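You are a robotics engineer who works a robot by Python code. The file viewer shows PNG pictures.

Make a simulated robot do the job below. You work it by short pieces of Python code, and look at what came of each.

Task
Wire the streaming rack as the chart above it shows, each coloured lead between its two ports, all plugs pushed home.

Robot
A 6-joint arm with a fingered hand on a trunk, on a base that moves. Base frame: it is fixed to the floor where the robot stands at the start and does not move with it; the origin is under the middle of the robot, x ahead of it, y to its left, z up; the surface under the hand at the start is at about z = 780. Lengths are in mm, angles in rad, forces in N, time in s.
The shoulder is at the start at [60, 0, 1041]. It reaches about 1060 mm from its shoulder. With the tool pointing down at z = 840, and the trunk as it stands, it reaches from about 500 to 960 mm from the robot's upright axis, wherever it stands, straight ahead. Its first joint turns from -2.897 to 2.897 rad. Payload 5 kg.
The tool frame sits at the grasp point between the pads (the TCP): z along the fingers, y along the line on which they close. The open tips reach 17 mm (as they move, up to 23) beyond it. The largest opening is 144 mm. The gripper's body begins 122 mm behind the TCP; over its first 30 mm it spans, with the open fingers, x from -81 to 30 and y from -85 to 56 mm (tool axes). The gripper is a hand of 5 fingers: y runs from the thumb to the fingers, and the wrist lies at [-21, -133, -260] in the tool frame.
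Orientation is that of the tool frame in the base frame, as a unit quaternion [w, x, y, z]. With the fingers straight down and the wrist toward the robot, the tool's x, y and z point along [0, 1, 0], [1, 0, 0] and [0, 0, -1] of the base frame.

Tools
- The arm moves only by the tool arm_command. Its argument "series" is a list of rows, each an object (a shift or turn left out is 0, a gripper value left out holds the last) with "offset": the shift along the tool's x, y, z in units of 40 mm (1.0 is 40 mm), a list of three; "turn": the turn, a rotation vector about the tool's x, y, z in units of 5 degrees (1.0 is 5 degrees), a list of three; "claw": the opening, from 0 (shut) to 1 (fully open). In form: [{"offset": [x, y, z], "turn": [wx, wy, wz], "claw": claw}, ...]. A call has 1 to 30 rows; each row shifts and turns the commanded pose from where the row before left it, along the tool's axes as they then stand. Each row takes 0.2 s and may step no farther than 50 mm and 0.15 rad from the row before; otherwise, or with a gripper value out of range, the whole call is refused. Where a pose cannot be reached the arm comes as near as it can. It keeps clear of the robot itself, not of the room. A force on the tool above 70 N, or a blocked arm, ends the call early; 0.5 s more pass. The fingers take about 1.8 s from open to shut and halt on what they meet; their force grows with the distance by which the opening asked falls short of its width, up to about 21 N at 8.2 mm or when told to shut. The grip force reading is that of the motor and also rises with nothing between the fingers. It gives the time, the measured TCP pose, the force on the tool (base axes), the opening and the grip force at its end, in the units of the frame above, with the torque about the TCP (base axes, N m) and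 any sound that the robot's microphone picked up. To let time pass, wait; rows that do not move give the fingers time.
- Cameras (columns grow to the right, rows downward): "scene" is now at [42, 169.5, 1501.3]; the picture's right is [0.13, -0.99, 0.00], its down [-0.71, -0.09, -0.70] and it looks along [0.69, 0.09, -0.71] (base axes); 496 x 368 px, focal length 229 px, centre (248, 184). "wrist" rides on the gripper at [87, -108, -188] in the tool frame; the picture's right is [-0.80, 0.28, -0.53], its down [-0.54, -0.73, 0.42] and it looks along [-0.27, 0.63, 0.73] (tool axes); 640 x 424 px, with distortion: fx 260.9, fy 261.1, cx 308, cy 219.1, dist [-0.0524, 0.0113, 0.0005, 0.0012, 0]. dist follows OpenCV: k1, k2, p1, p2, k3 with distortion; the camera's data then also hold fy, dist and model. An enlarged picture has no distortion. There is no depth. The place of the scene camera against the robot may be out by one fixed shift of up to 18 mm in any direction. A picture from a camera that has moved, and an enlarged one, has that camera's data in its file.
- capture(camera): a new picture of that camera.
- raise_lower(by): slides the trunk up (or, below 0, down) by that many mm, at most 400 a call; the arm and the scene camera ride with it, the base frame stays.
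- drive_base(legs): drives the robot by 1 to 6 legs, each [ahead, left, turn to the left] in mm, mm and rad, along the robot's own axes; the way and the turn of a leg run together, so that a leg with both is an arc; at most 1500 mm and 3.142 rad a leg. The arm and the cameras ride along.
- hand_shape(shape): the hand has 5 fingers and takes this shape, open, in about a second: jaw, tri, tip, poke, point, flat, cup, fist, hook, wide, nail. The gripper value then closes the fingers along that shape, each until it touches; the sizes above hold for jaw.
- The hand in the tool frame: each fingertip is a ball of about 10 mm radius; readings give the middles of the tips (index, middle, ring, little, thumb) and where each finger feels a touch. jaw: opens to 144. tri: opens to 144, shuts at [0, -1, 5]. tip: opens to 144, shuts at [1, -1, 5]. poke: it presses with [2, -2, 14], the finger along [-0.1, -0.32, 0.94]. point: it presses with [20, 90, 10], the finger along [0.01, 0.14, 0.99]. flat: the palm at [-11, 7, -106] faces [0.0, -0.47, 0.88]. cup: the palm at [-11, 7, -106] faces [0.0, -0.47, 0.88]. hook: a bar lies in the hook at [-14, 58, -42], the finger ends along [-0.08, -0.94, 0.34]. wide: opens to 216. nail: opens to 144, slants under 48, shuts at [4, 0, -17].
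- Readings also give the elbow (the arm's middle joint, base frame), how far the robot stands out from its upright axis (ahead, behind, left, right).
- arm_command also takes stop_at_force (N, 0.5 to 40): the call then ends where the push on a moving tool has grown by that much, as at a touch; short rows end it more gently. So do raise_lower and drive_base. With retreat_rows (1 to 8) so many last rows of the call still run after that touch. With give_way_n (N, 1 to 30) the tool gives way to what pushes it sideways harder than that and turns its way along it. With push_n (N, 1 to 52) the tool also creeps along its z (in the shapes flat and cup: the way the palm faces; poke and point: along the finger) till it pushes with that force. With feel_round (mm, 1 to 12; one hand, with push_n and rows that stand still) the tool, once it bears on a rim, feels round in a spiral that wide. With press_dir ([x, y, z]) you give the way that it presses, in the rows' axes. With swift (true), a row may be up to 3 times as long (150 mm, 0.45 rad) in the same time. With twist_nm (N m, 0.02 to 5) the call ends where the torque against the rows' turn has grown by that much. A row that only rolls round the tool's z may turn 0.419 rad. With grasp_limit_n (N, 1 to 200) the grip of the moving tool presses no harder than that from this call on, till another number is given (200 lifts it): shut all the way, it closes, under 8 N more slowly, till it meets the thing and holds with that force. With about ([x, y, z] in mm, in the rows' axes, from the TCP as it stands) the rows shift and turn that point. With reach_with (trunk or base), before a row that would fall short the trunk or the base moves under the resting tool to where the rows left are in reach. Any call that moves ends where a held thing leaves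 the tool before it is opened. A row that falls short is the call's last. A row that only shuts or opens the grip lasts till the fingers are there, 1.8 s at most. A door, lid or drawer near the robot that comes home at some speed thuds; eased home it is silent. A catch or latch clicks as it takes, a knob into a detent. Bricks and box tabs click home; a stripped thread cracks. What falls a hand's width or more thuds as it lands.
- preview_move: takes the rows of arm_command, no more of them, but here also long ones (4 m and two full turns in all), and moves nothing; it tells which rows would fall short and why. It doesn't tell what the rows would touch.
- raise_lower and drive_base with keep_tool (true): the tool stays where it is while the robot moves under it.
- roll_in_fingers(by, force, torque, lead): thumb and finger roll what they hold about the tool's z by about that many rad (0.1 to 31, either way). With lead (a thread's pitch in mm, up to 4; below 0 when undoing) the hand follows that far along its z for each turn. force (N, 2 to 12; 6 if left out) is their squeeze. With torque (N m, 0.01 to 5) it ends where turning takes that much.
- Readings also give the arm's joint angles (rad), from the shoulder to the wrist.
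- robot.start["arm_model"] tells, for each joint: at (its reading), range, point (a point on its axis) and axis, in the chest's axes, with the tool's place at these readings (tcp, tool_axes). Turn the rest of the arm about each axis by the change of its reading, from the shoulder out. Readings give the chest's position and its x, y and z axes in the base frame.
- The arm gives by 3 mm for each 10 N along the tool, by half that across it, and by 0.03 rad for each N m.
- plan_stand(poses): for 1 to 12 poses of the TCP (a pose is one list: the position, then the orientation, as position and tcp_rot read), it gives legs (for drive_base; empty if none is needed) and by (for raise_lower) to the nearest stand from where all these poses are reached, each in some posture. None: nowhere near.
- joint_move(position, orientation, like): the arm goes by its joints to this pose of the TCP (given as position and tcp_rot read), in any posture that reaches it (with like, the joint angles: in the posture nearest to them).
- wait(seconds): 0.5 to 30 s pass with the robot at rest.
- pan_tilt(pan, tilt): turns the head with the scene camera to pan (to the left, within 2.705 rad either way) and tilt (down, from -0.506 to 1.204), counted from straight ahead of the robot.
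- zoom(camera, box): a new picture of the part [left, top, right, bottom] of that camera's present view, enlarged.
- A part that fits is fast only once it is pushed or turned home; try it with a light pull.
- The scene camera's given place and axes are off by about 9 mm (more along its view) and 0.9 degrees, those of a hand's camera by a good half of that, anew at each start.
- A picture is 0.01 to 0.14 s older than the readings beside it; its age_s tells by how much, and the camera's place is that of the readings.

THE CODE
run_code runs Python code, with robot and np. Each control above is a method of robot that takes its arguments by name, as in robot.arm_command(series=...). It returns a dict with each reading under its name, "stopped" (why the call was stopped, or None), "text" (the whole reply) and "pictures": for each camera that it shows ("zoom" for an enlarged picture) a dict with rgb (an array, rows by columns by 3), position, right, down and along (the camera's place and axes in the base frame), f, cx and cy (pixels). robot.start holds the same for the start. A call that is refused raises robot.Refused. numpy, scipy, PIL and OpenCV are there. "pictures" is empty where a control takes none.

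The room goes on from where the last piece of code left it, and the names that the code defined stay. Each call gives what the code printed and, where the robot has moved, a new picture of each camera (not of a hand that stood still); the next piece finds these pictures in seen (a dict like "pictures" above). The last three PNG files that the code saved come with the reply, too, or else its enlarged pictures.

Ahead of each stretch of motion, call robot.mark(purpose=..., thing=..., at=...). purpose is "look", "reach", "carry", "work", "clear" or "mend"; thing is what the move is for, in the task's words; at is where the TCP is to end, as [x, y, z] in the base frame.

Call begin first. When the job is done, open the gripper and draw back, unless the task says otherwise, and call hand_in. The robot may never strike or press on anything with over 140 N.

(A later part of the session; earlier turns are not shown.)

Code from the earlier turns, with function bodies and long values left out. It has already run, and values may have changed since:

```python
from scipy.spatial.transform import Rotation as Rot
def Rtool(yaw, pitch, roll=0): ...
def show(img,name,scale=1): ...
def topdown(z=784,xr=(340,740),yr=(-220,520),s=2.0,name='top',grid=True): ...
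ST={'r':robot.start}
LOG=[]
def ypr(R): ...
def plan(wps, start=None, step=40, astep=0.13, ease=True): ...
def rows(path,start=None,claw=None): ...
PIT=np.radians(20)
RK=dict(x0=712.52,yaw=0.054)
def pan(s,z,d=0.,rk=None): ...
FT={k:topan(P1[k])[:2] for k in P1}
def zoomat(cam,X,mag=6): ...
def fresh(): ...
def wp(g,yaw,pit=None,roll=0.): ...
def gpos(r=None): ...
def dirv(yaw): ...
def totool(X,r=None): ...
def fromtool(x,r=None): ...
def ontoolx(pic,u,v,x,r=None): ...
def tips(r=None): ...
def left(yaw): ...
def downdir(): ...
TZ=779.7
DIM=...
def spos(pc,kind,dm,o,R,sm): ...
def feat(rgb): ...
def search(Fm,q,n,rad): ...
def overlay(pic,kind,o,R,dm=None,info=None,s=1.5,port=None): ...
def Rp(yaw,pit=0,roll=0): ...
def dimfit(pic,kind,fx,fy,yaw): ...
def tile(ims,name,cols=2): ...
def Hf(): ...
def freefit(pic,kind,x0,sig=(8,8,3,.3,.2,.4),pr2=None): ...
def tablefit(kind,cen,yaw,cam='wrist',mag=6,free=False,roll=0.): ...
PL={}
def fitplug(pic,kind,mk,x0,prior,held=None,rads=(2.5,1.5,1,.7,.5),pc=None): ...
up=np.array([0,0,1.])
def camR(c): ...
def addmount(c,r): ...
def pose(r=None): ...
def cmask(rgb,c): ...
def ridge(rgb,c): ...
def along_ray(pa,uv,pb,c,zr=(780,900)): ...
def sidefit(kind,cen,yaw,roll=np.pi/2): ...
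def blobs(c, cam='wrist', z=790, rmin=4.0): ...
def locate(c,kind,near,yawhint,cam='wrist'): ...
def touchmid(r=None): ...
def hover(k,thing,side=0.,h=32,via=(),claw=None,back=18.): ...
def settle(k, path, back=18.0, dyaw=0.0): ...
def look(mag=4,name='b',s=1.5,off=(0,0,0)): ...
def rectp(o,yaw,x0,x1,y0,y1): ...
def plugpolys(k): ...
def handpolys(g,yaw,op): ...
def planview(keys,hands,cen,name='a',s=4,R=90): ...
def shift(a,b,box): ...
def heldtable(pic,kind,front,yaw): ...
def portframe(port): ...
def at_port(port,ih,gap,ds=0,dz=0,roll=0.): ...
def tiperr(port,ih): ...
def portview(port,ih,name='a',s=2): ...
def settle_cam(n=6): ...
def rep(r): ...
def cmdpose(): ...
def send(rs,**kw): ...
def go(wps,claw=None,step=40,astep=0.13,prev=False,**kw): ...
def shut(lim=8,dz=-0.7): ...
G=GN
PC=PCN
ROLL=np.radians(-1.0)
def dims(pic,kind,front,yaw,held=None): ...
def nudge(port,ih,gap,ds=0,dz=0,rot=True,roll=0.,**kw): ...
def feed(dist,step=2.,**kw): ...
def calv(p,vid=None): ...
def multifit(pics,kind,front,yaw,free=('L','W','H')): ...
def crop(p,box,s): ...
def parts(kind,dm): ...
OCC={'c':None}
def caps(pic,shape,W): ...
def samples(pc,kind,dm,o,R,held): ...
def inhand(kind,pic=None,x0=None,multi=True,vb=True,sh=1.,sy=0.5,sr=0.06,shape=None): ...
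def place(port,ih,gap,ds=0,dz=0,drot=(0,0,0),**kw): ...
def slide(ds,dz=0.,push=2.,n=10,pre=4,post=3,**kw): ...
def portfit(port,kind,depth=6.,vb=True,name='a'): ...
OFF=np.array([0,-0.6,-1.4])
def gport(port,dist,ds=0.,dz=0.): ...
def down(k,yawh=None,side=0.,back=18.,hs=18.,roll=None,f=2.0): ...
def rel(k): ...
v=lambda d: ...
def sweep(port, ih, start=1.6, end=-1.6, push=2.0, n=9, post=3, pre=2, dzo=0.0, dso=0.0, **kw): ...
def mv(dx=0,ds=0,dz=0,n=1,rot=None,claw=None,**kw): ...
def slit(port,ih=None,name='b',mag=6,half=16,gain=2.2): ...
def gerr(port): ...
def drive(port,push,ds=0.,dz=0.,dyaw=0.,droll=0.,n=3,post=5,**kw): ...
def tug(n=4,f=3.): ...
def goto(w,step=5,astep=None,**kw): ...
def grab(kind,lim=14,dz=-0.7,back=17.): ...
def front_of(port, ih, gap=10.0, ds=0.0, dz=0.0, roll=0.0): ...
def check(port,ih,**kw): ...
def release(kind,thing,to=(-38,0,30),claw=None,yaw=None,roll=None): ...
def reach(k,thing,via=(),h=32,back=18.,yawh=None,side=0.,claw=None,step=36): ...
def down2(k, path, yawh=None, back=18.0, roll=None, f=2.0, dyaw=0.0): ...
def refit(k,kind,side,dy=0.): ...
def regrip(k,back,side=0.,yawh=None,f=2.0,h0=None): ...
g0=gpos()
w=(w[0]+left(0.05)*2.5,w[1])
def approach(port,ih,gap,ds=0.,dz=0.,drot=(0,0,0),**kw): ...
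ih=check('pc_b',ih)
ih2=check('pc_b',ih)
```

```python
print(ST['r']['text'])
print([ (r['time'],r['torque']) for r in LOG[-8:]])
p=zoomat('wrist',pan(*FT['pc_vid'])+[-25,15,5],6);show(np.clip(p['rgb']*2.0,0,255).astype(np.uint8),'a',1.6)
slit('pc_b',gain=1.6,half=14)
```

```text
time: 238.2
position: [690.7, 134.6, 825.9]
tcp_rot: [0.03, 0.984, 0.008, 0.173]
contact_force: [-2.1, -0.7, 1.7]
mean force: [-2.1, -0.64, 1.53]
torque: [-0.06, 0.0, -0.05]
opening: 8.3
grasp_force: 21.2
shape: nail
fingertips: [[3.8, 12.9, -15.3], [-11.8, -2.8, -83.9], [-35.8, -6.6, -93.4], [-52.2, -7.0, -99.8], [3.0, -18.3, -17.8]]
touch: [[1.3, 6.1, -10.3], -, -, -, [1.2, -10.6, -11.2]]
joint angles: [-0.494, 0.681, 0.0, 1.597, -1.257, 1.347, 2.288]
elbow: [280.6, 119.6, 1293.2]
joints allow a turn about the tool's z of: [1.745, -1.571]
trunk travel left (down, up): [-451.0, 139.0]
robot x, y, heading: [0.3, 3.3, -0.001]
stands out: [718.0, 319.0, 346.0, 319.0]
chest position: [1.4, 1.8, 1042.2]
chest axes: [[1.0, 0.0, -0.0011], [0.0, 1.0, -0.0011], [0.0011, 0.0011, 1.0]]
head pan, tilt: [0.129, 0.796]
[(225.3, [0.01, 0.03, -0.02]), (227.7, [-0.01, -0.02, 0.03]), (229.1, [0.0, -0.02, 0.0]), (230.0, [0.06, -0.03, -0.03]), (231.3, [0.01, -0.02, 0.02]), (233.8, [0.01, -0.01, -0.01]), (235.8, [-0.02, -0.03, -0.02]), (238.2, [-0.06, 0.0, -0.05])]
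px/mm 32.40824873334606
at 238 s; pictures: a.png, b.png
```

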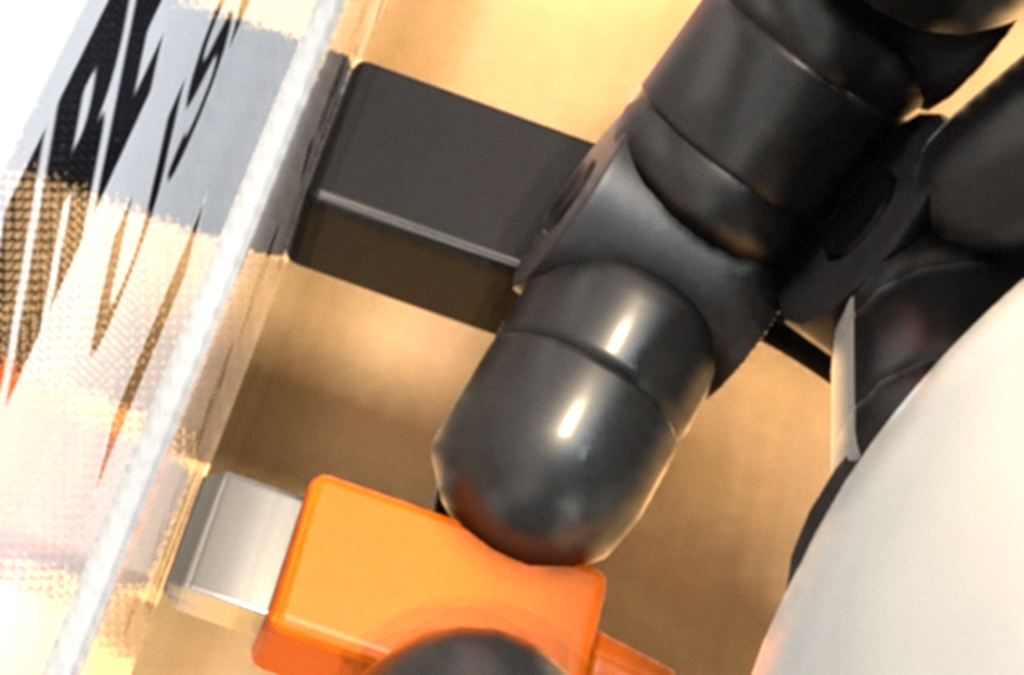

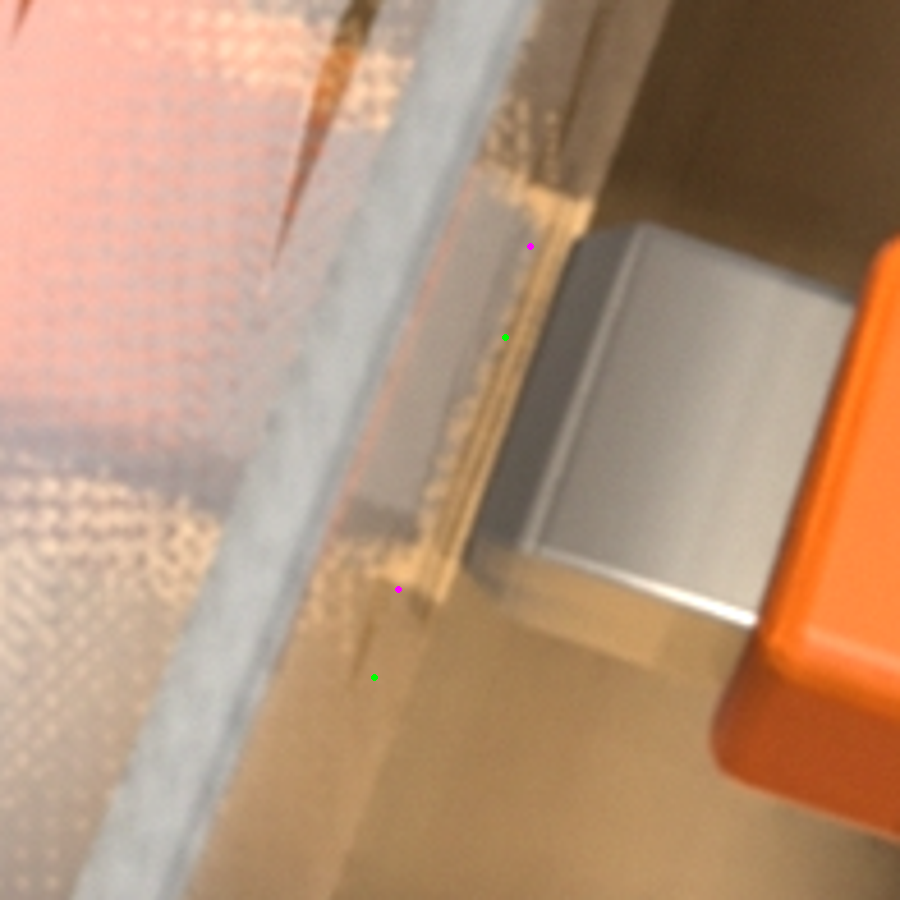

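```python
ih=ih2;ST['cmd']=None
r=approach('pc_b',ih,2.0,0.0,0.2,drot=(0.0,np.radians(-8),np.radians(-1.4)),stop_at_force=4.0)
ih=check('pc_b',ih);gerr('pc_b');print(r['torque'])
```

```text
t 239.3 G [688.4 138.  843.6] yaw 0.011 pitch 12.5 roll -4.8 F [-0.7, 0.7, 1.4] open 8.4 grip 9.0  (2) err [ 1.9  2.5 -2.2]
   > touch: [[2.5, 5.8, -11.5], -, -, -, [1.8, -10.4, -12.5]]
inhand [-18.98   0.     8.01] deg [ 0.   -0.21  0.65] good 0.00
tip vs port (in, left, up) [-0.48  0.67 -2.92] angles [-2.81 -7.66 -4.15]
G vs port (in,left,up) [-28.06   2.27   9.86]
[0.02, -0.01, -0.01]
at 240 s; pictures: scene, wrist, a.png
```

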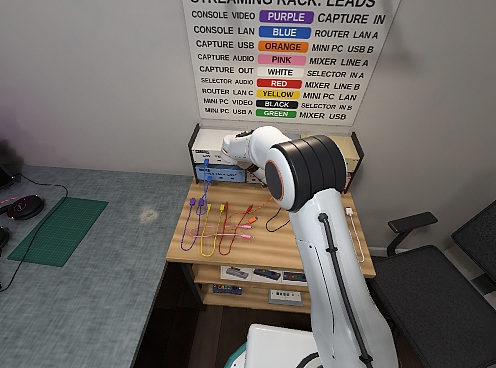

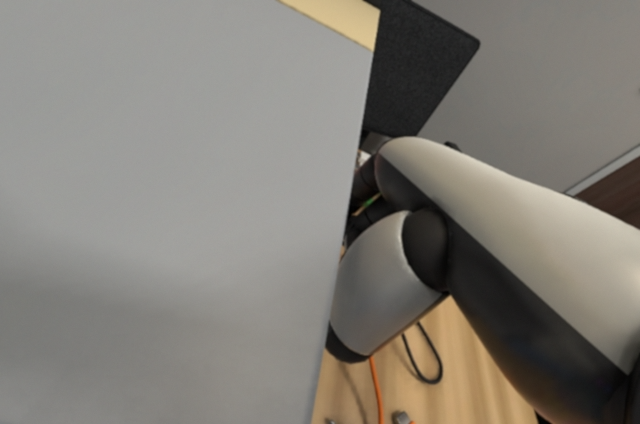

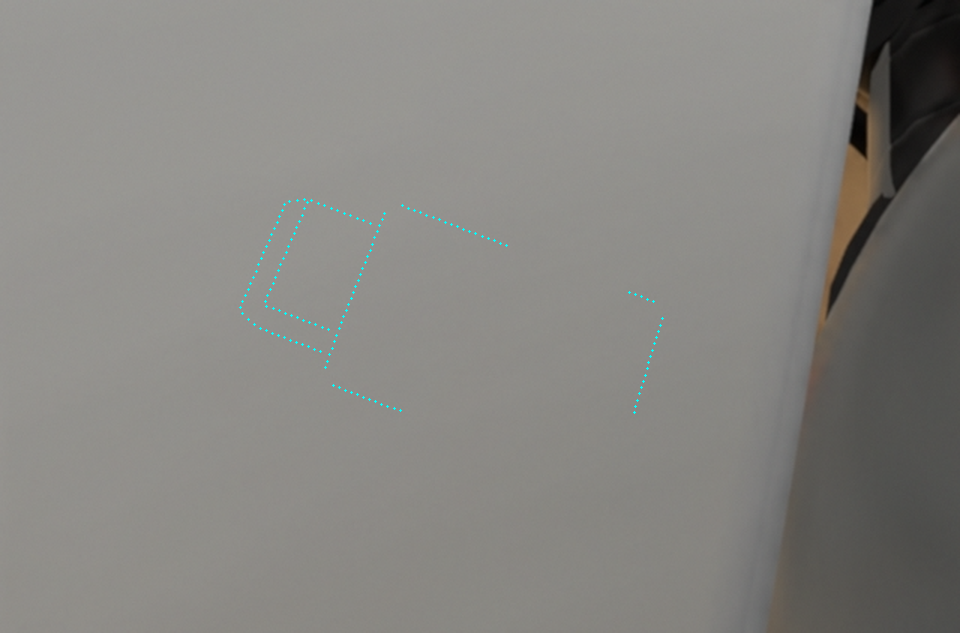

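```python
ih=ih2
def setih(ih,x):
    H=Hf();R=H@Rp(*x[3:6]);d=dict(ih);d.update(x=np.array(x),o=PC-R@np.array(x[:3]),R=R);return d
x=ih2['x'].copy();x[3]=np.radians(3.2);ih=setih(ih2,x)
e=tiperr('pc_b',ih)-OFF
r=mv(-1.2,-e[1]*0.85,(0.2-e[2])*0.85,n=2)
e=tiperr('pc_b',ih)-OFF;print(e,r['torque'])
```

```text
tip vs port (in, left, up) [-0.09  2.32 -3.14] angles [ 0.4  -7.98 -3.72]
t 240.3 G [687.2 133.6 846.1] yaw 0.009 pitch 12.5 roll -4.8 F [-0.5, 0.0, -0.7] open 8.6 grip 9.2  (1) err [ 1.7  0.6 -1.4]
   > touch: [[1.8, 6.1, -11.5], -, -, -, [2.6, -10.0, -12.8]]
tip vs port (in, left, up) [-1.55 -2.06 -0.74] angles [ 0.29 -8.06 -3.8 ]
[-1.55 -1.46  0.66] [-0.01, 0.0, 0.04]
at 241 s; pictures: scene, wrist
```

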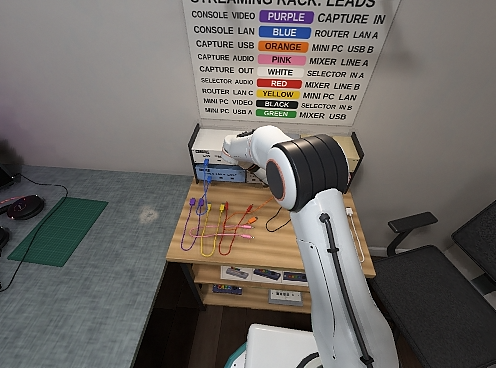

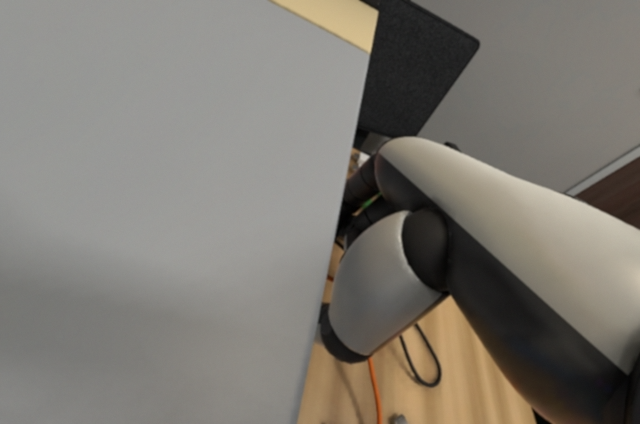

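```python
r=sweep('pc_b',ih,start=-1.2,end=1.0,n=8,pre=1,post=2,push=2.5,dzo=0.2)
gerr('pc_b');e=tiperr('pc_b',ih)-OFF;print(r['torque'])
```

```text
tip vs port (in, left, up) [-1.55 -2.06 -0.74] angles [ 0.29 -8.06 -3.8 ]
t 243.6 G [690.8 136.7 844.6] yaw 0.010 pitch 12.1 roll -4.9 F [-3.0, -1.1, 0.7] open 8.5 grip 10.8  (1) err 
   > mean force: [-1.53, -0.67, 0.47]
   > touch: [[1.7, 5.6, -11.8], -, -, -, [1.1, -10.1, -11.9]]
G vs port (in,left,up) [-25.72   0.85  10.8 ]
tip vs port (in, left, up) [ 2.16  0.85 -2.41] angles [ 0.32 -8.41 -3.84]
[-0.01, -0.01, -0.01]
at 244 s; pictures: scene, wrist
```

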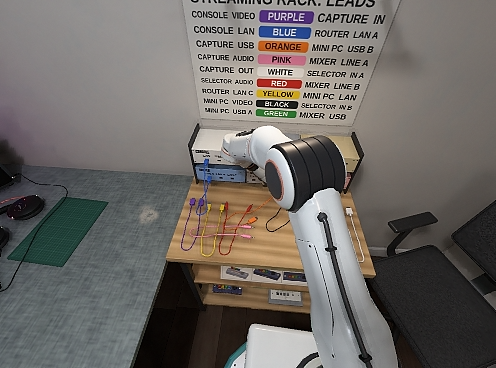

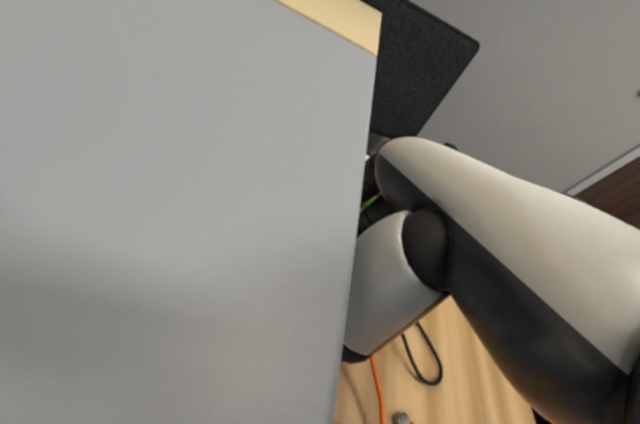

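```python
r=drive('pc_b',7.,ds=-0.8,dz=0.2,n=2,post=4)
gerr('pc_b');e=tiperr('pc_b',ih)-OFF;print(r['torque'])
```

```text
t 245.0 G [691.8 135.5 845.3] yaw 0.011 pitch 12.0 roll -5.0 F [-6.3, -0.4, 1.2] open 7.6 grip 21.1  (1) err 
   > mean force: [-5.88, -0.02, 1.13]
   > touch: [[-0.5, 6.2, -8.4], -, -, -, [-0.4, -9.5, -10.0]]
G vs port (in,left,up) [-24.75  -0.38  11.5 ]
tip vs port (in, left, up) [ 3.12 -0.38 -1.76] angles [ 0.33 -8.51 -3.9 ]
[0.02, -0.04, -0.03]
at 245 s; pictures: scene, wrist
```

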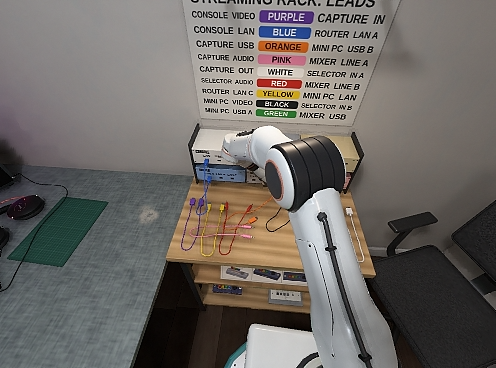

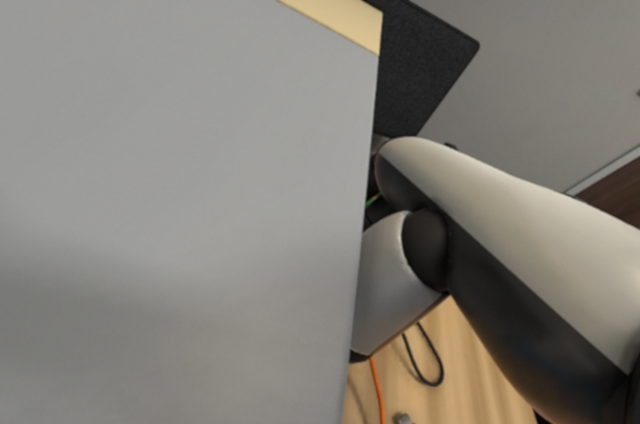

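```python
r=drive('pc_b',6.5,droll=np.radians(3.0),ds=-0.4,n=4,post=3)
gerr('pc_b');e=tiperr('pc_b',ih)-OFF;print(r['torque'])
```

```text
t 246.6 G [693.2 135.8 845. ] yaw 0.001 pitch 12.0 roll -1.8 F [-7.1, -0.6, 1.0] open 7.6 grip 21.6  (1) err 
   > mean force: [-6.34, -0.16, 0.92]
   > touch: [[0.4, 7.3, -9.3], -, -, -, [-1.4, -8.4, -10.3]]
G vs port (in,left,up) [-23.39  -0.14  11.27]
tip vs port (in, left, up) [ 4.52  0.25 -1.86] angles [ 0.26 -8.32 -0.73]
[0.0, -0.04, -0.05]
at 247 s; pictures: scene, wrist
```

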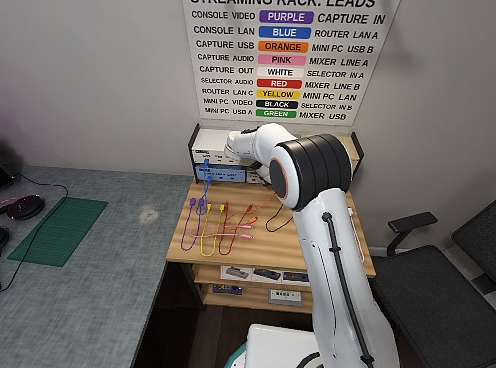

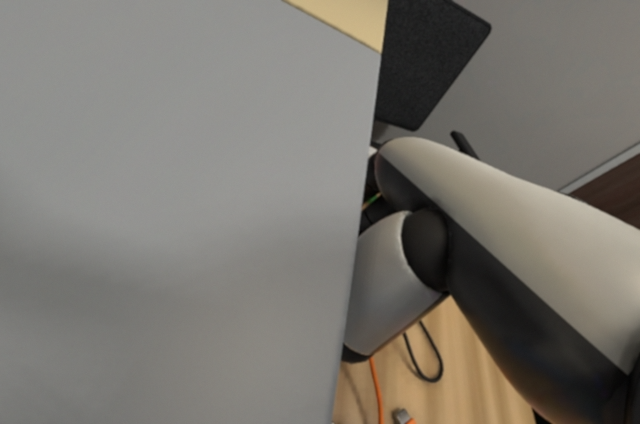

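```python
def drive(port,push,ds=0.,dz=0.,dyaw=0.,droll=0.,dpit=0.,n=3,post=5,**kw):
    p,R=pose();a=np.array(ypr(R));R1=Rtool(a[0]+dyaw,a[1]+dpit,a[2]+droll);g=gpos()+left(RK['yaw'])*ds+up*dz
    row={'offset':[float(x)/n for x in R.T@(g-R1@G-p)/40],'turn':[float(x)/n for x in Rot.from_matrix(R.T@R1).as_rotvec()/np.radians(5)]}
    return send([dict(row) for i in range(n)]+[{}]*post,push_n=push,press_dir=[float(x) for x in R.T@dirv(RK['yaw'])],**kw)
r=drive('pc_b',9.,droll=np.radians(-3.5),dpit=np.radians(7.5),dz=-2.5,ds=0.5,dyaw=0.015,n=5,post=3)
gerr('pc_b');e=tiperr('pc_b',ih)-OFF;print(r['torque'])
x=portfit('pc_b','usb',5)
```

```text
t 248.4 G [692.6 134.4 843. ] yaw 0.023 pitch 19.4 roll -5.2 F [-10.0, 0.0, 0.2] open 7.5 grip 21.2  (1) err 
   > mean force: [-10.16, 0.52, -0.04]
   > touch: [[-0.5, 7.2, -8.6], -, -, -, [-3.0, -8.6, -9.4]]
G vs port (in,left,up) [-24.01  -1.54   9.21]
tip vs port (in, left, up) [ 5.11 -0.95 -0.43] angles [ 1.64 -1.22 -4.52]
[0.02, -0.09, 0.01]
in port: depth 3.1 of 9.2, left -0.6 up -0.3 deg [ 1.69  1.59 -0.17] good 1.00
at 248 s; pictures: scene, wrist, a.png
```

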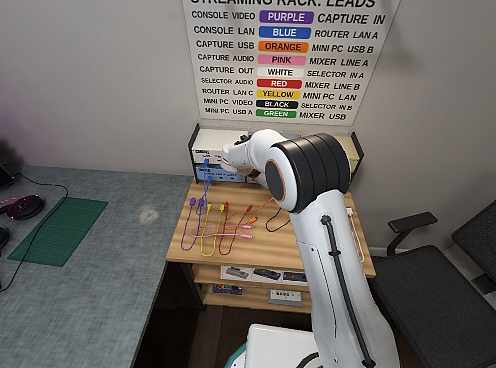

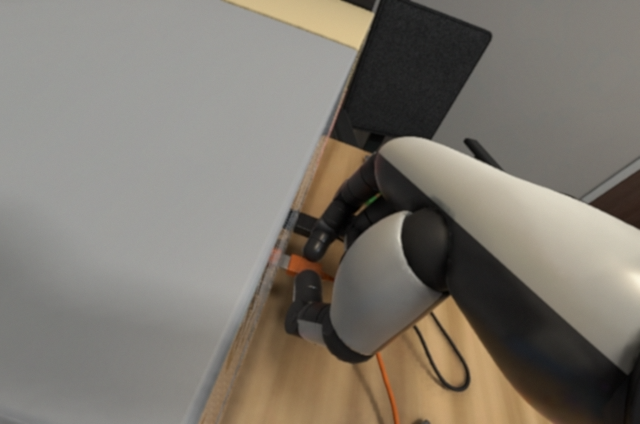

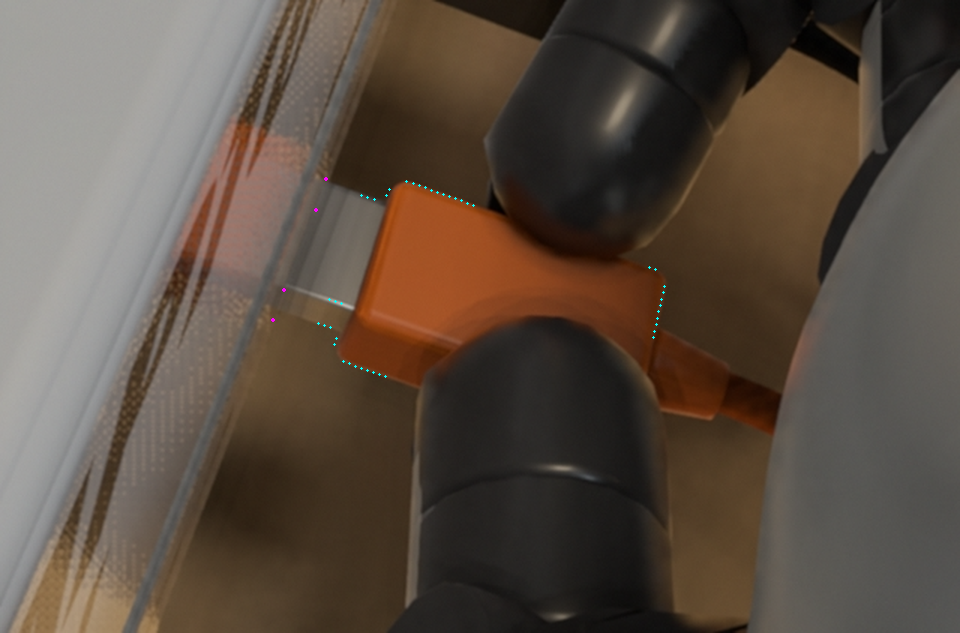

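```python
r=drive('pc_b',17.,ds=0.7,dz=-0.3,n=2,post=4)
gerr('pc_b');print(r['torque'])
x=portfit('pc_b','usb',7)
```

```text
t 250.0 G [702.2 135.9 844.8] yaw 0.024 pitch 19.5 roll -5.3 F [-7.8, -0.2, 1.2] open 7.3 grip 20.9  (4) err 
   > mean force: [-8.45, -1.42, 1.16]
   > touch: [[-1.0, 7.1, -8.1], -, -, -, [-2.6, -9.0, -7.0]]
G vs port (in,left,up) [-14.36  -0.54  11.05]
[-0.01, -0.06, 0.0]
in port: depth 7.1 of 9.2, left 0.6 up -0.5 deg [-1.07  3.7   0.25] good 0.73
at 252 s; pictures: scene, wrist, a.png
```

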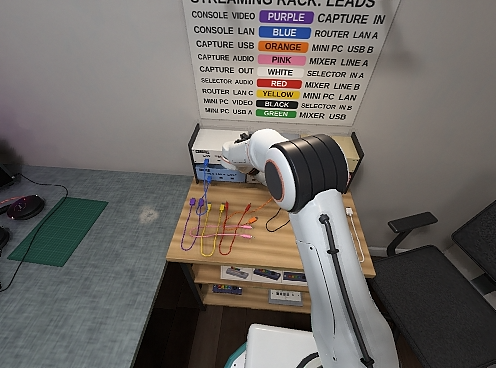

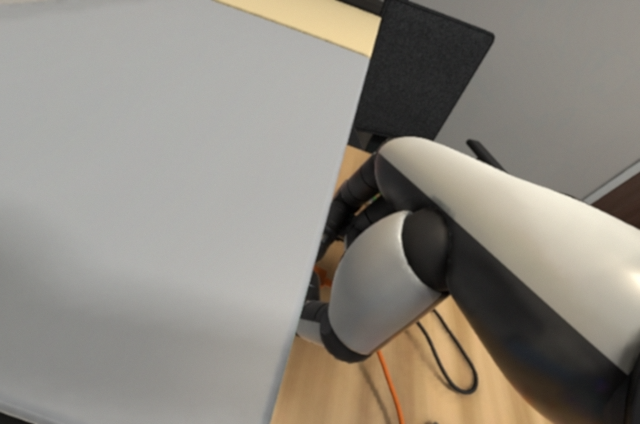

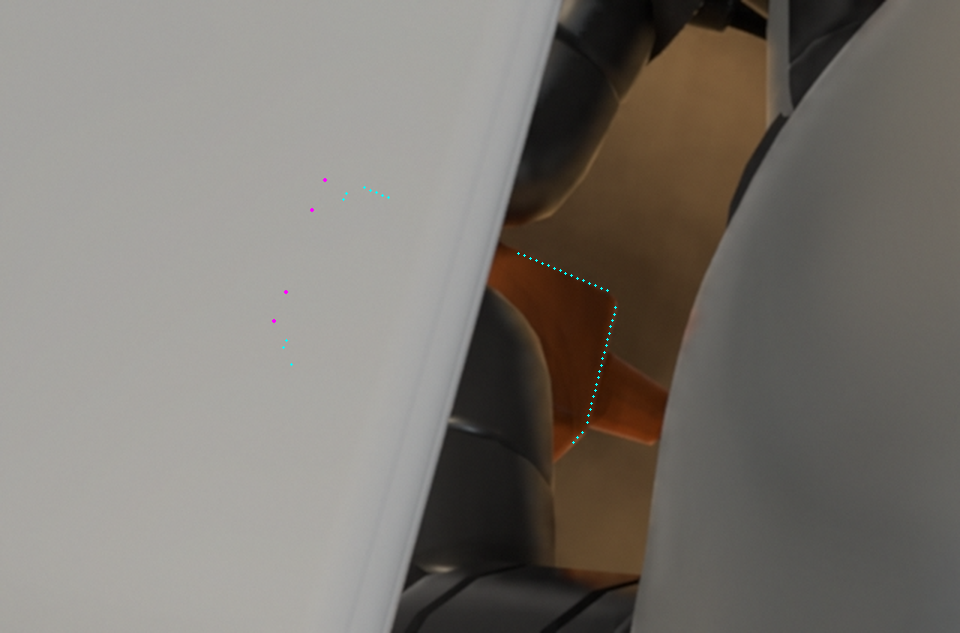

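```python
def behind(port,kind,depth,roll=ROLL,dz=3.,ds=-0.3,dyaw=0.):
    dm=DIM[kind];F=-np.array(ST['r']['contact_force'])@dirv(RK['yaw']);unload=max(0.5*F-0.5,0)
    R=pose()[1];ST['cmd']=None;Rr=Rp(RK['yaw']);v=lambda d:[float(x) for x in R.T@(Rr@np.array(d,float))/40];c=(dm['W']+6.5)/144
    send([{'offset':v([-unload*0.85,0,0])},{'offset':v([-unload*0.15,0,0]),'claw':c},{'claw':c}],grasp_limit_n=14)
    ST['cmd']=None;d=dm['L']+dm['sl']-depth+11.5;e=gerr(port)
    return go([wp(gport(port,d-5,ds,e[2]),RK['yaw']+dyaw,roll=(roll+ypr(pose()[1])[2])/2),wp(gport(port,d,ds,dz),RK['yaw']+dyaw,roll=roll)],step=9,astep=0.08)
r=behind('pc_b','usb',7.,roll=np.radians(-10),dyaw=-0.02)
gerr('pc_b');x=portfit('pc_b','usb',7)
```

```text
t 253.7 G [700.1 134.7 843.9] yaw 0.025 pitch 19.5 roll -5.3 F [0.0, 1.0, 0.4] open 22.9 grip 0.1  (1) err [ 1.3 -1.  -1. ]
   > touch: [[-0.6, 35.4, -11.0], -, -, -, -]
G vs port (in,left,up) [-16.55  -1.61  10.08]
t 255.2 G [675.4 136.6 835.6] yaw 0.026 pitch 20.3 roll -10.1 F [0.0, -0.9, -0.5] open 22.3 grip 0.1  (1) err [ 0.4  1.8 -1.1]
G vs port (in,left,up) [-41.15   1.52   1.87]
in port: depth 5.9 of 9.2, left -0.5 up -1.0 deg [-0.18  5.42  0.7 ] good 0.97
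at 255 s; pictures: scene, wrist, a.png
```

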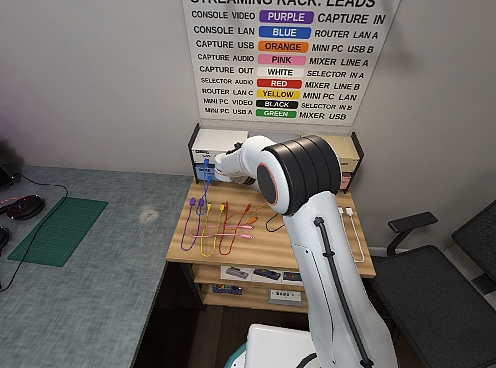

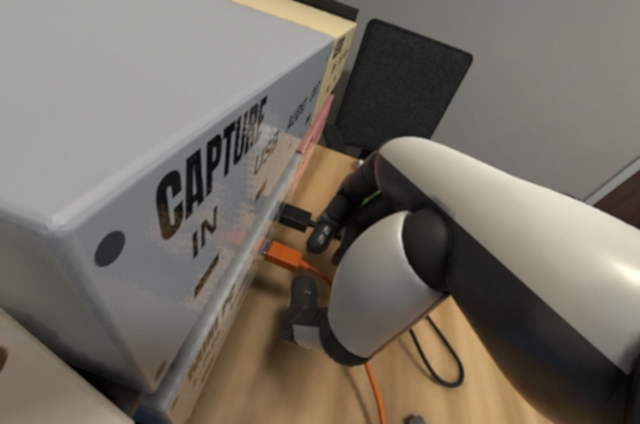

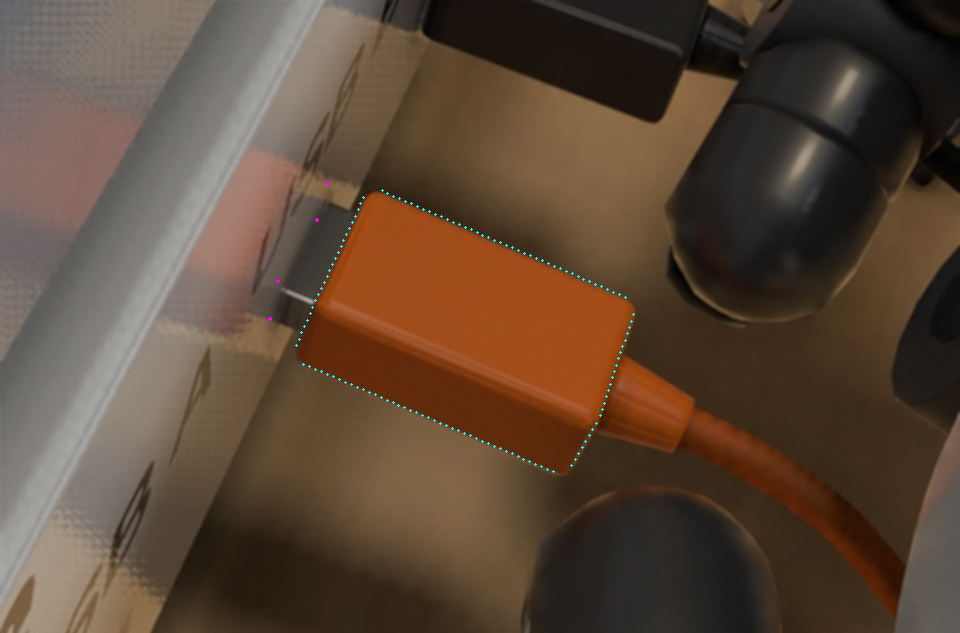

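```python
mv(-0.8,-1.2,0,claw=0,grasp_limit_n=200);r=send([{'claw':0.0}])
r=drive('pc_b',18.,dz=2.2,n=3,post=5)
gerr('pc_b');print(r['torque'])
x=portfit('pc_b','usb',8)
```

```text
t 255.8 G [675.1 134.8 838.3] yaw 0.026 pitch 20.3 roll -10.1 F [-0.5, -0.2, 0.2] open 13.6 grip 0.1  (1) err [0.9 1.3 1.6]
t 256.8 G [674.6 134.9 838.2] yaw 0.025 pitch 20.3 roll -10.1 F [-2.3, -1.0, 0.8] open 0.0 grip 5.2  (1) err [0.4 1.3 1.4]
   > mean force: [-1.7, -0.17, 0.18]
   > touch: [[8.9, 2.8, -11.9], -, -, -, [5.0, -4.1, -12.8]]
t 258.6 G [678.3 135.3 836.6] yaw 0.019 pitch 20.2 roll -10.1 F [-19.0, -2.6, -0.4] open 0.0 grip 4.7  (1) err 
   > mean force: [-14.71, -1.58, -0.42]
   > touch: [[10.0, 3.2, -7.7], -, -, -, [3.5, -3.6, -13.5]]
   > heard: snap
G vs port (in,left,up) [-38.28   0.04   2.84]
[0.03, -0.21, -0.02]
in port: depth 8.9 of 9.2, left -0.0 up -1.0 deg [0.34 3.34 0.67] good 1.00
at 259 s; pictures: scene, wrist, a.png
```

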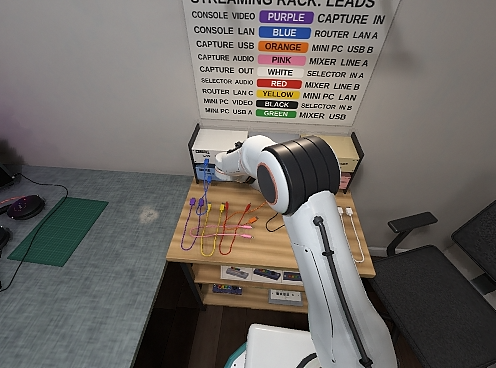

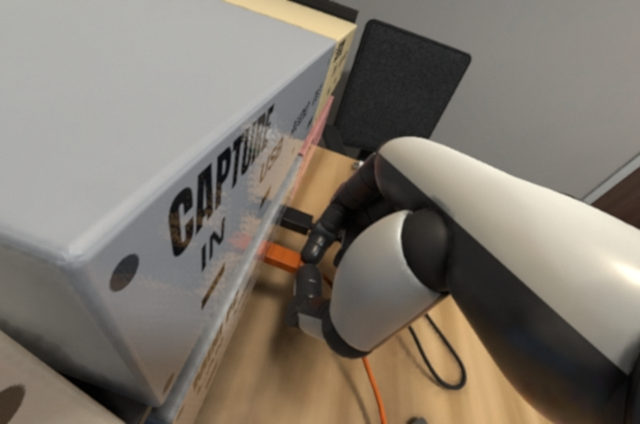

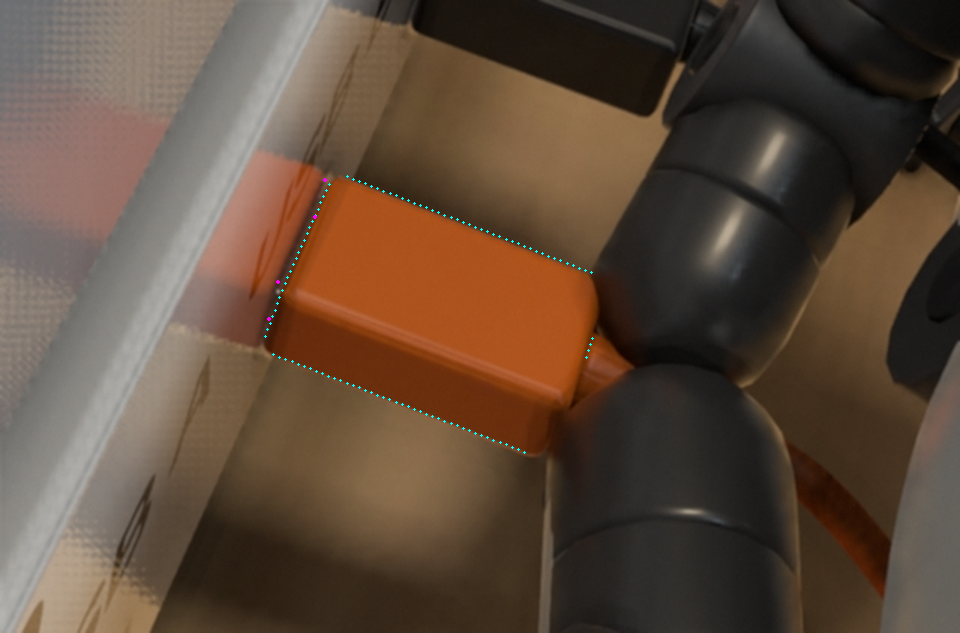

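```python
def release(kind,thing,to=(-38,0,30),claw=None,yaw=None,roll=None,then=None):
    F=-np.array(ST['r']['contact_force'])@dirv(RK['yaw']);unload=max(0.45*F-0.5,0)
    g0=gpos();a=ypr(pose()[1]);Rr=Rp(RK['yaw']);ge=g0+Rr@np.array(to,float);c=(claw or DIM[kind]['W']+8)/144
    robot.mark(purpose='clear',thing=thing,at=[float(x) for x in wp(ge,a[0])[0]])
    R=pose()[1];ST['cmd']=None;v=lambda d:[float(x) for x in R.T@(Rr@np.array(d,float))/40]
    send([{'offset':v([-unload*0.85,0,0])},{'offset':v([-unload*0.15,0,0]),'claw':c},{'claw':c},{'claw':c}],grasp_limit_n=14)
    g0=gpos();ST['cmd']=None
    return [wp(g0+Rr@[-4,0,15],a[0],a[1],a[2]),wp(ge,RK['yaw'] if yaw is None else yaw,roll=ROLL if roll is None else roll)]
def reach(k,thing,via=(),h=32,back=18.,yawh=None,side=0.,claw=None,step=36,pit=None):
    yaw=k['yaw'];yawh=yaw if yawh is None else yawh;g=k['front']-back*dirv(yaw)+left(yawh)*side;g[2]=TZ
    robot.mark(purpose='reach',thing=thing,at=[float(g[0]),float(g[1]),775.])
    r=go(list(via)+[wp(g+up*h,yawh,pit,roll=ROLL)],claw=claw or DIM[k['kind']]['W']+11,step=step)
    fresh();OCC['c']=None
    k2=tablefit(k['kind'],k['front']-14*dirv(k['yaw']),k['yaw']);rel(k2);show(np.array(k2['im']),'a',1.2)
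    return k2
P28=np.radians(28)
k=dict(front=np.array([643.,-50,784.7]),yaw=0.03,kind='usb')
via=release('usb','orange lead plug in MINI PC USB B',to=(-28,-20,42),claw=16)
PL['g1']=k=reach(k,'green lead plug',via=via+[wp([630,10,865],0.04,P28,ROLL)],back=21,side=5,pit=P28)
topdown();
```

```text
t 259.8 G [678.5 135.7 838.9] yaw 0.023 pitch 20.3 roll -10.1 F [0.8, -0.3, -0.3] open 16.0 grip 0.1  (1) err [8.3 0.9 2.3]
   > mean force: [-0.29, -0.16, -0.12]
t 262.1 G [618.2 -45.1 808.3] yaw 0.034 pitch 27.8 roll -0.6 F [-0.1, -0.4, -0.4] open 23.3 grip 0.0  (1) err [-3.7  0.7 -3.4]
usb front [642.37 -48.7  784.55] yaw 0.033 pitch 0.6 roll -0.0 good 0.79
G vs plug: back 24.1 left 4.4 dyaw 0.001
at 262 s; pictures: scene, wrist, a.png, top.png
```

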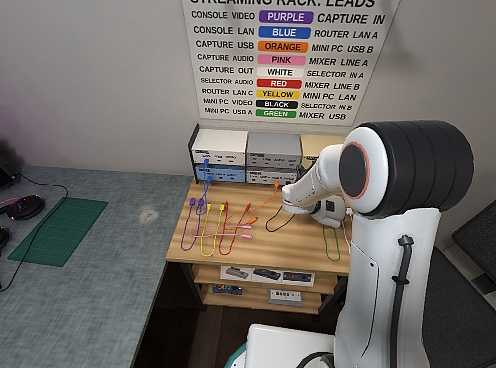

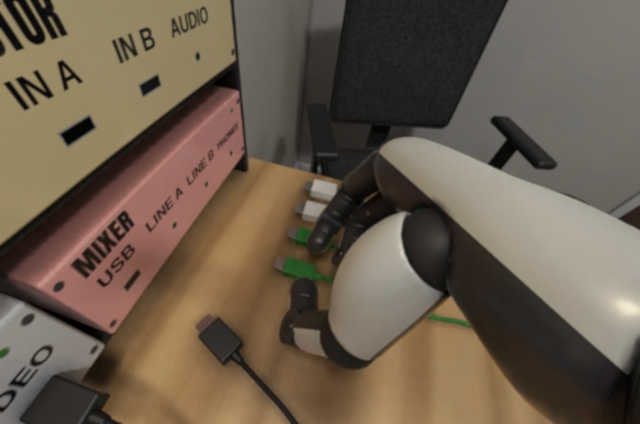

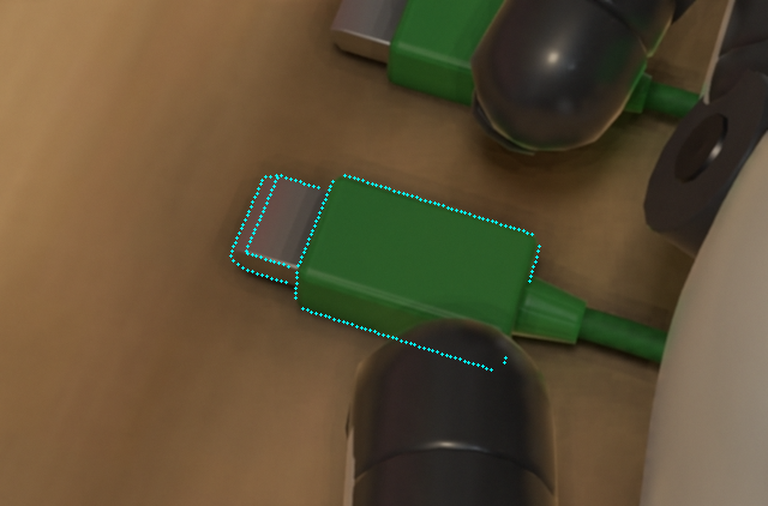

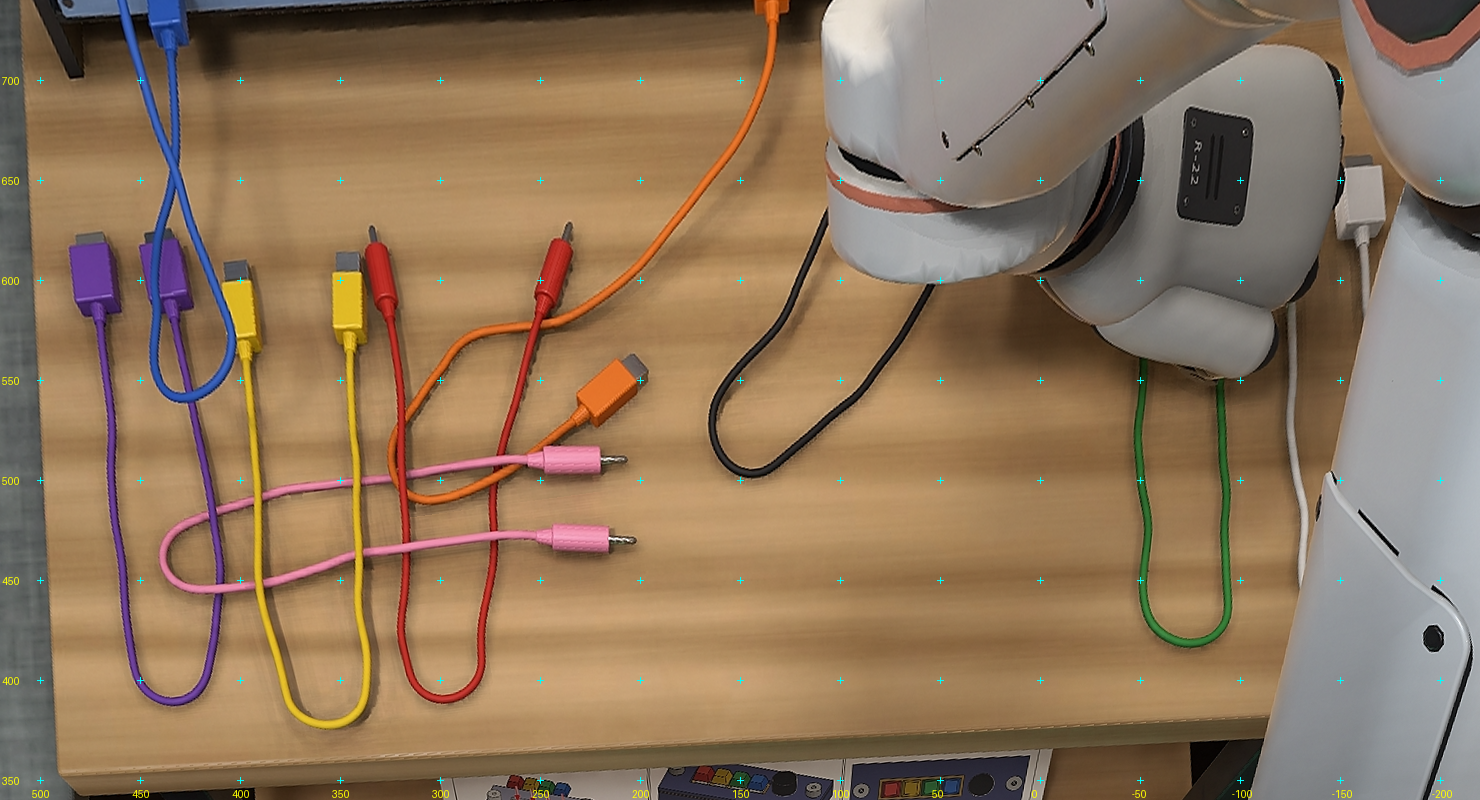

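```python
def down2(k,path,yawh=None,back=18.,roll=None,f=2.0,dyaw=0.,pit=None,dback=0.):
    yaw=k['yaw'];yawh=yaw if yawh is None else yawh;roll=ROLL if roll is None else roll
    g=k['front']-back*dirv(yaw);g[2]=TZ;L=left(yaw);sm=max(abs(path[-1][0]),1e-6)
    W=[wp(g+L*s+up*h-dirv(yaw)*dback*(s/sm)**2,yawh+dyaw*abs(s)/sm,pit,roll=roll) for s,h in list(path)+[(path[-1][0],7.)]]
    r=go(W,step=4.5,astep=0.06,stop_at_force=f,claw=DIM[k['kind']]['W']+11)
    print('height',round(gpos()[2]-TZ,1));return r
def regrip(k,back,side=0.,yawh=None,f=2.0,h0=None):
    a=ypr(pose()[1]);yawh=a[0] if yawh is None else yawh
    g=k['front']-back*dirv(k['yaw'])+left(k['yaw'])*side;g[2]=TZ;h0=h0 or gpos()[2]-TZ+0.5
    r=go([wp(g+up*h0,yawh,a[1],roll=ROLL),wp(g+up*8,yawh,a[1],roll=ROLL)],step=3,astep=0.05,stop_at_force=f);print('height',round(gpos()[2]-TZ,1));return r
r=down2(k,[(5,21.5),(8,18.8),(15,16.5),(27,14.5)],back=21.,dyaw=0.14,pit=P28,dback=3,f=2.3)
k2=refit(k,'usb',-5)
```

```text
t 264.8 G [616.4 -24.  792.4] yaw 0.170 pitch 27.8 roll -0.6 F [0.0, -0.7, -0.9] open 23.8 grip 0.1 STOP (1) err 
   > stopped in row 11: the force on the tool changed by as much as was asked
height 12.7
usb front [640.21 -27.38 784.58] yaw 0.148 pitch 0.8 roll -0.0 good 0.91
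G vs plug: back 23.1 left 6.9 dyaw 0.023
at 265 s; pictures: scene, wrist, a.png
```

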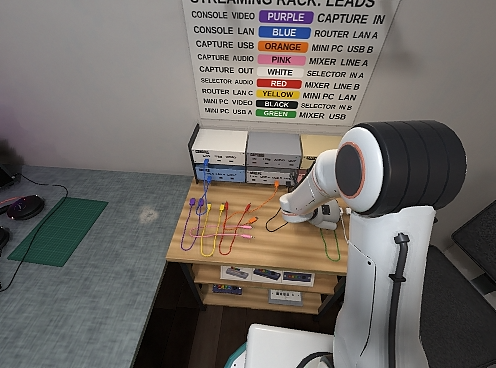

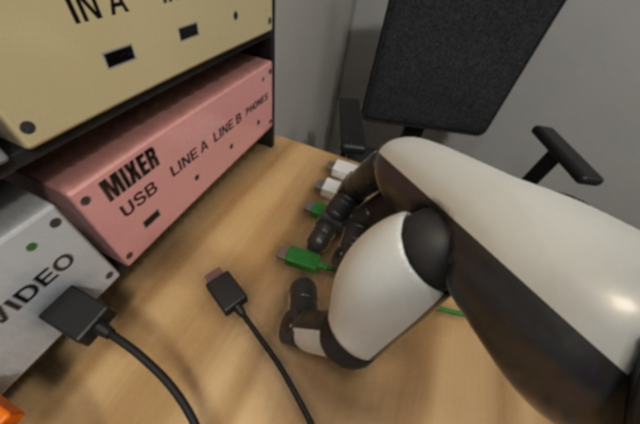

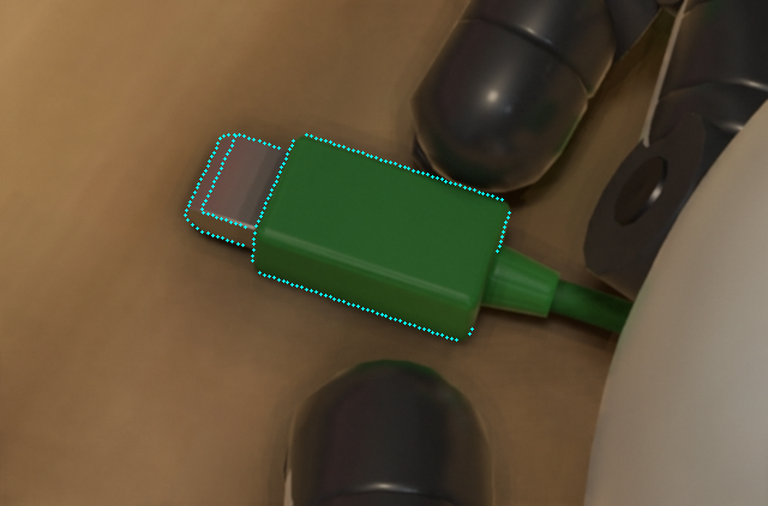

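```python
def grab(kind,back,fw=0.,side=0.,lim=14,h=10.6,name='a'):
    p,R=pose();yw=ypr(R)[0];dz=np.clip(h-(gpos()[2]-TZ),-2.5,0)
    send([{'offset':[float(a) for a in R.T@(up*dz+dirv(yw)*fw+left(yw)*side)/40]},{'claw':0.0}],grasp_limit_n=lim)
    if ST['r']['grasp_force']<5: send([{'claw':0.0}],grasp_limit_n=lim)
    fresh();pit=ypr(pose()[1])[1];ih=inhand2(kind,[-back,-0.3,11.8-DIM[kind]['H']/2,0,PIT-pit if False else 0,0.017],pit);show(np.array(ih['im']),name,1.0);return ih
```

```text
at 265 s; pictures: none, as the robot has not moved
```

```python
P20=np.radians(20);PIT=P28
def grab(kind,back,fw=0.,side=0.,lim=14,h=10.6,name='a'):
    p,R=pose();yw=ypr(R)[0];dz=np.clip(h-(gpos()[2]-TZ),-2.5,0)
    send([{'offset':[float(a) for a in R.T@(up*dz+dirv(yw)*fw+left(yw)*side)/40]},{'claw':0.0}],grasp_limit_n=lim)
    if ST['r']['grasp_force']<5: send([{'claw':0.0}],grasp_limit_n=lim)
    fresh();ih=inhand(kind,x0=[-back,-0.3,11.8-DIM[kind]['H']/2,0,0,0.017]);show(np.array(ih['im']),name,1.0);return ih
ih=grab('usb',22,fw=1.2,side=-2.5)
```

```text
t 265.8 G [618.1 -24.7 790.9] yaw 0.171 pitch 27.7 roll -0.5 F [0.4, -0.8, 3.1] open 13.9 grip 12.6  (1) err [0.1 1.6 0.6]
   > touch: [[0.5, 8.6, -9.5], -, -, -, [-0.8, -9.6, -9.5]]
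inhand [-20.67   0.07   6.36] deg [ 0.24  1.44 -0.88] good 0.86
at 266 s; pictures: scene, wrist, a.png
```

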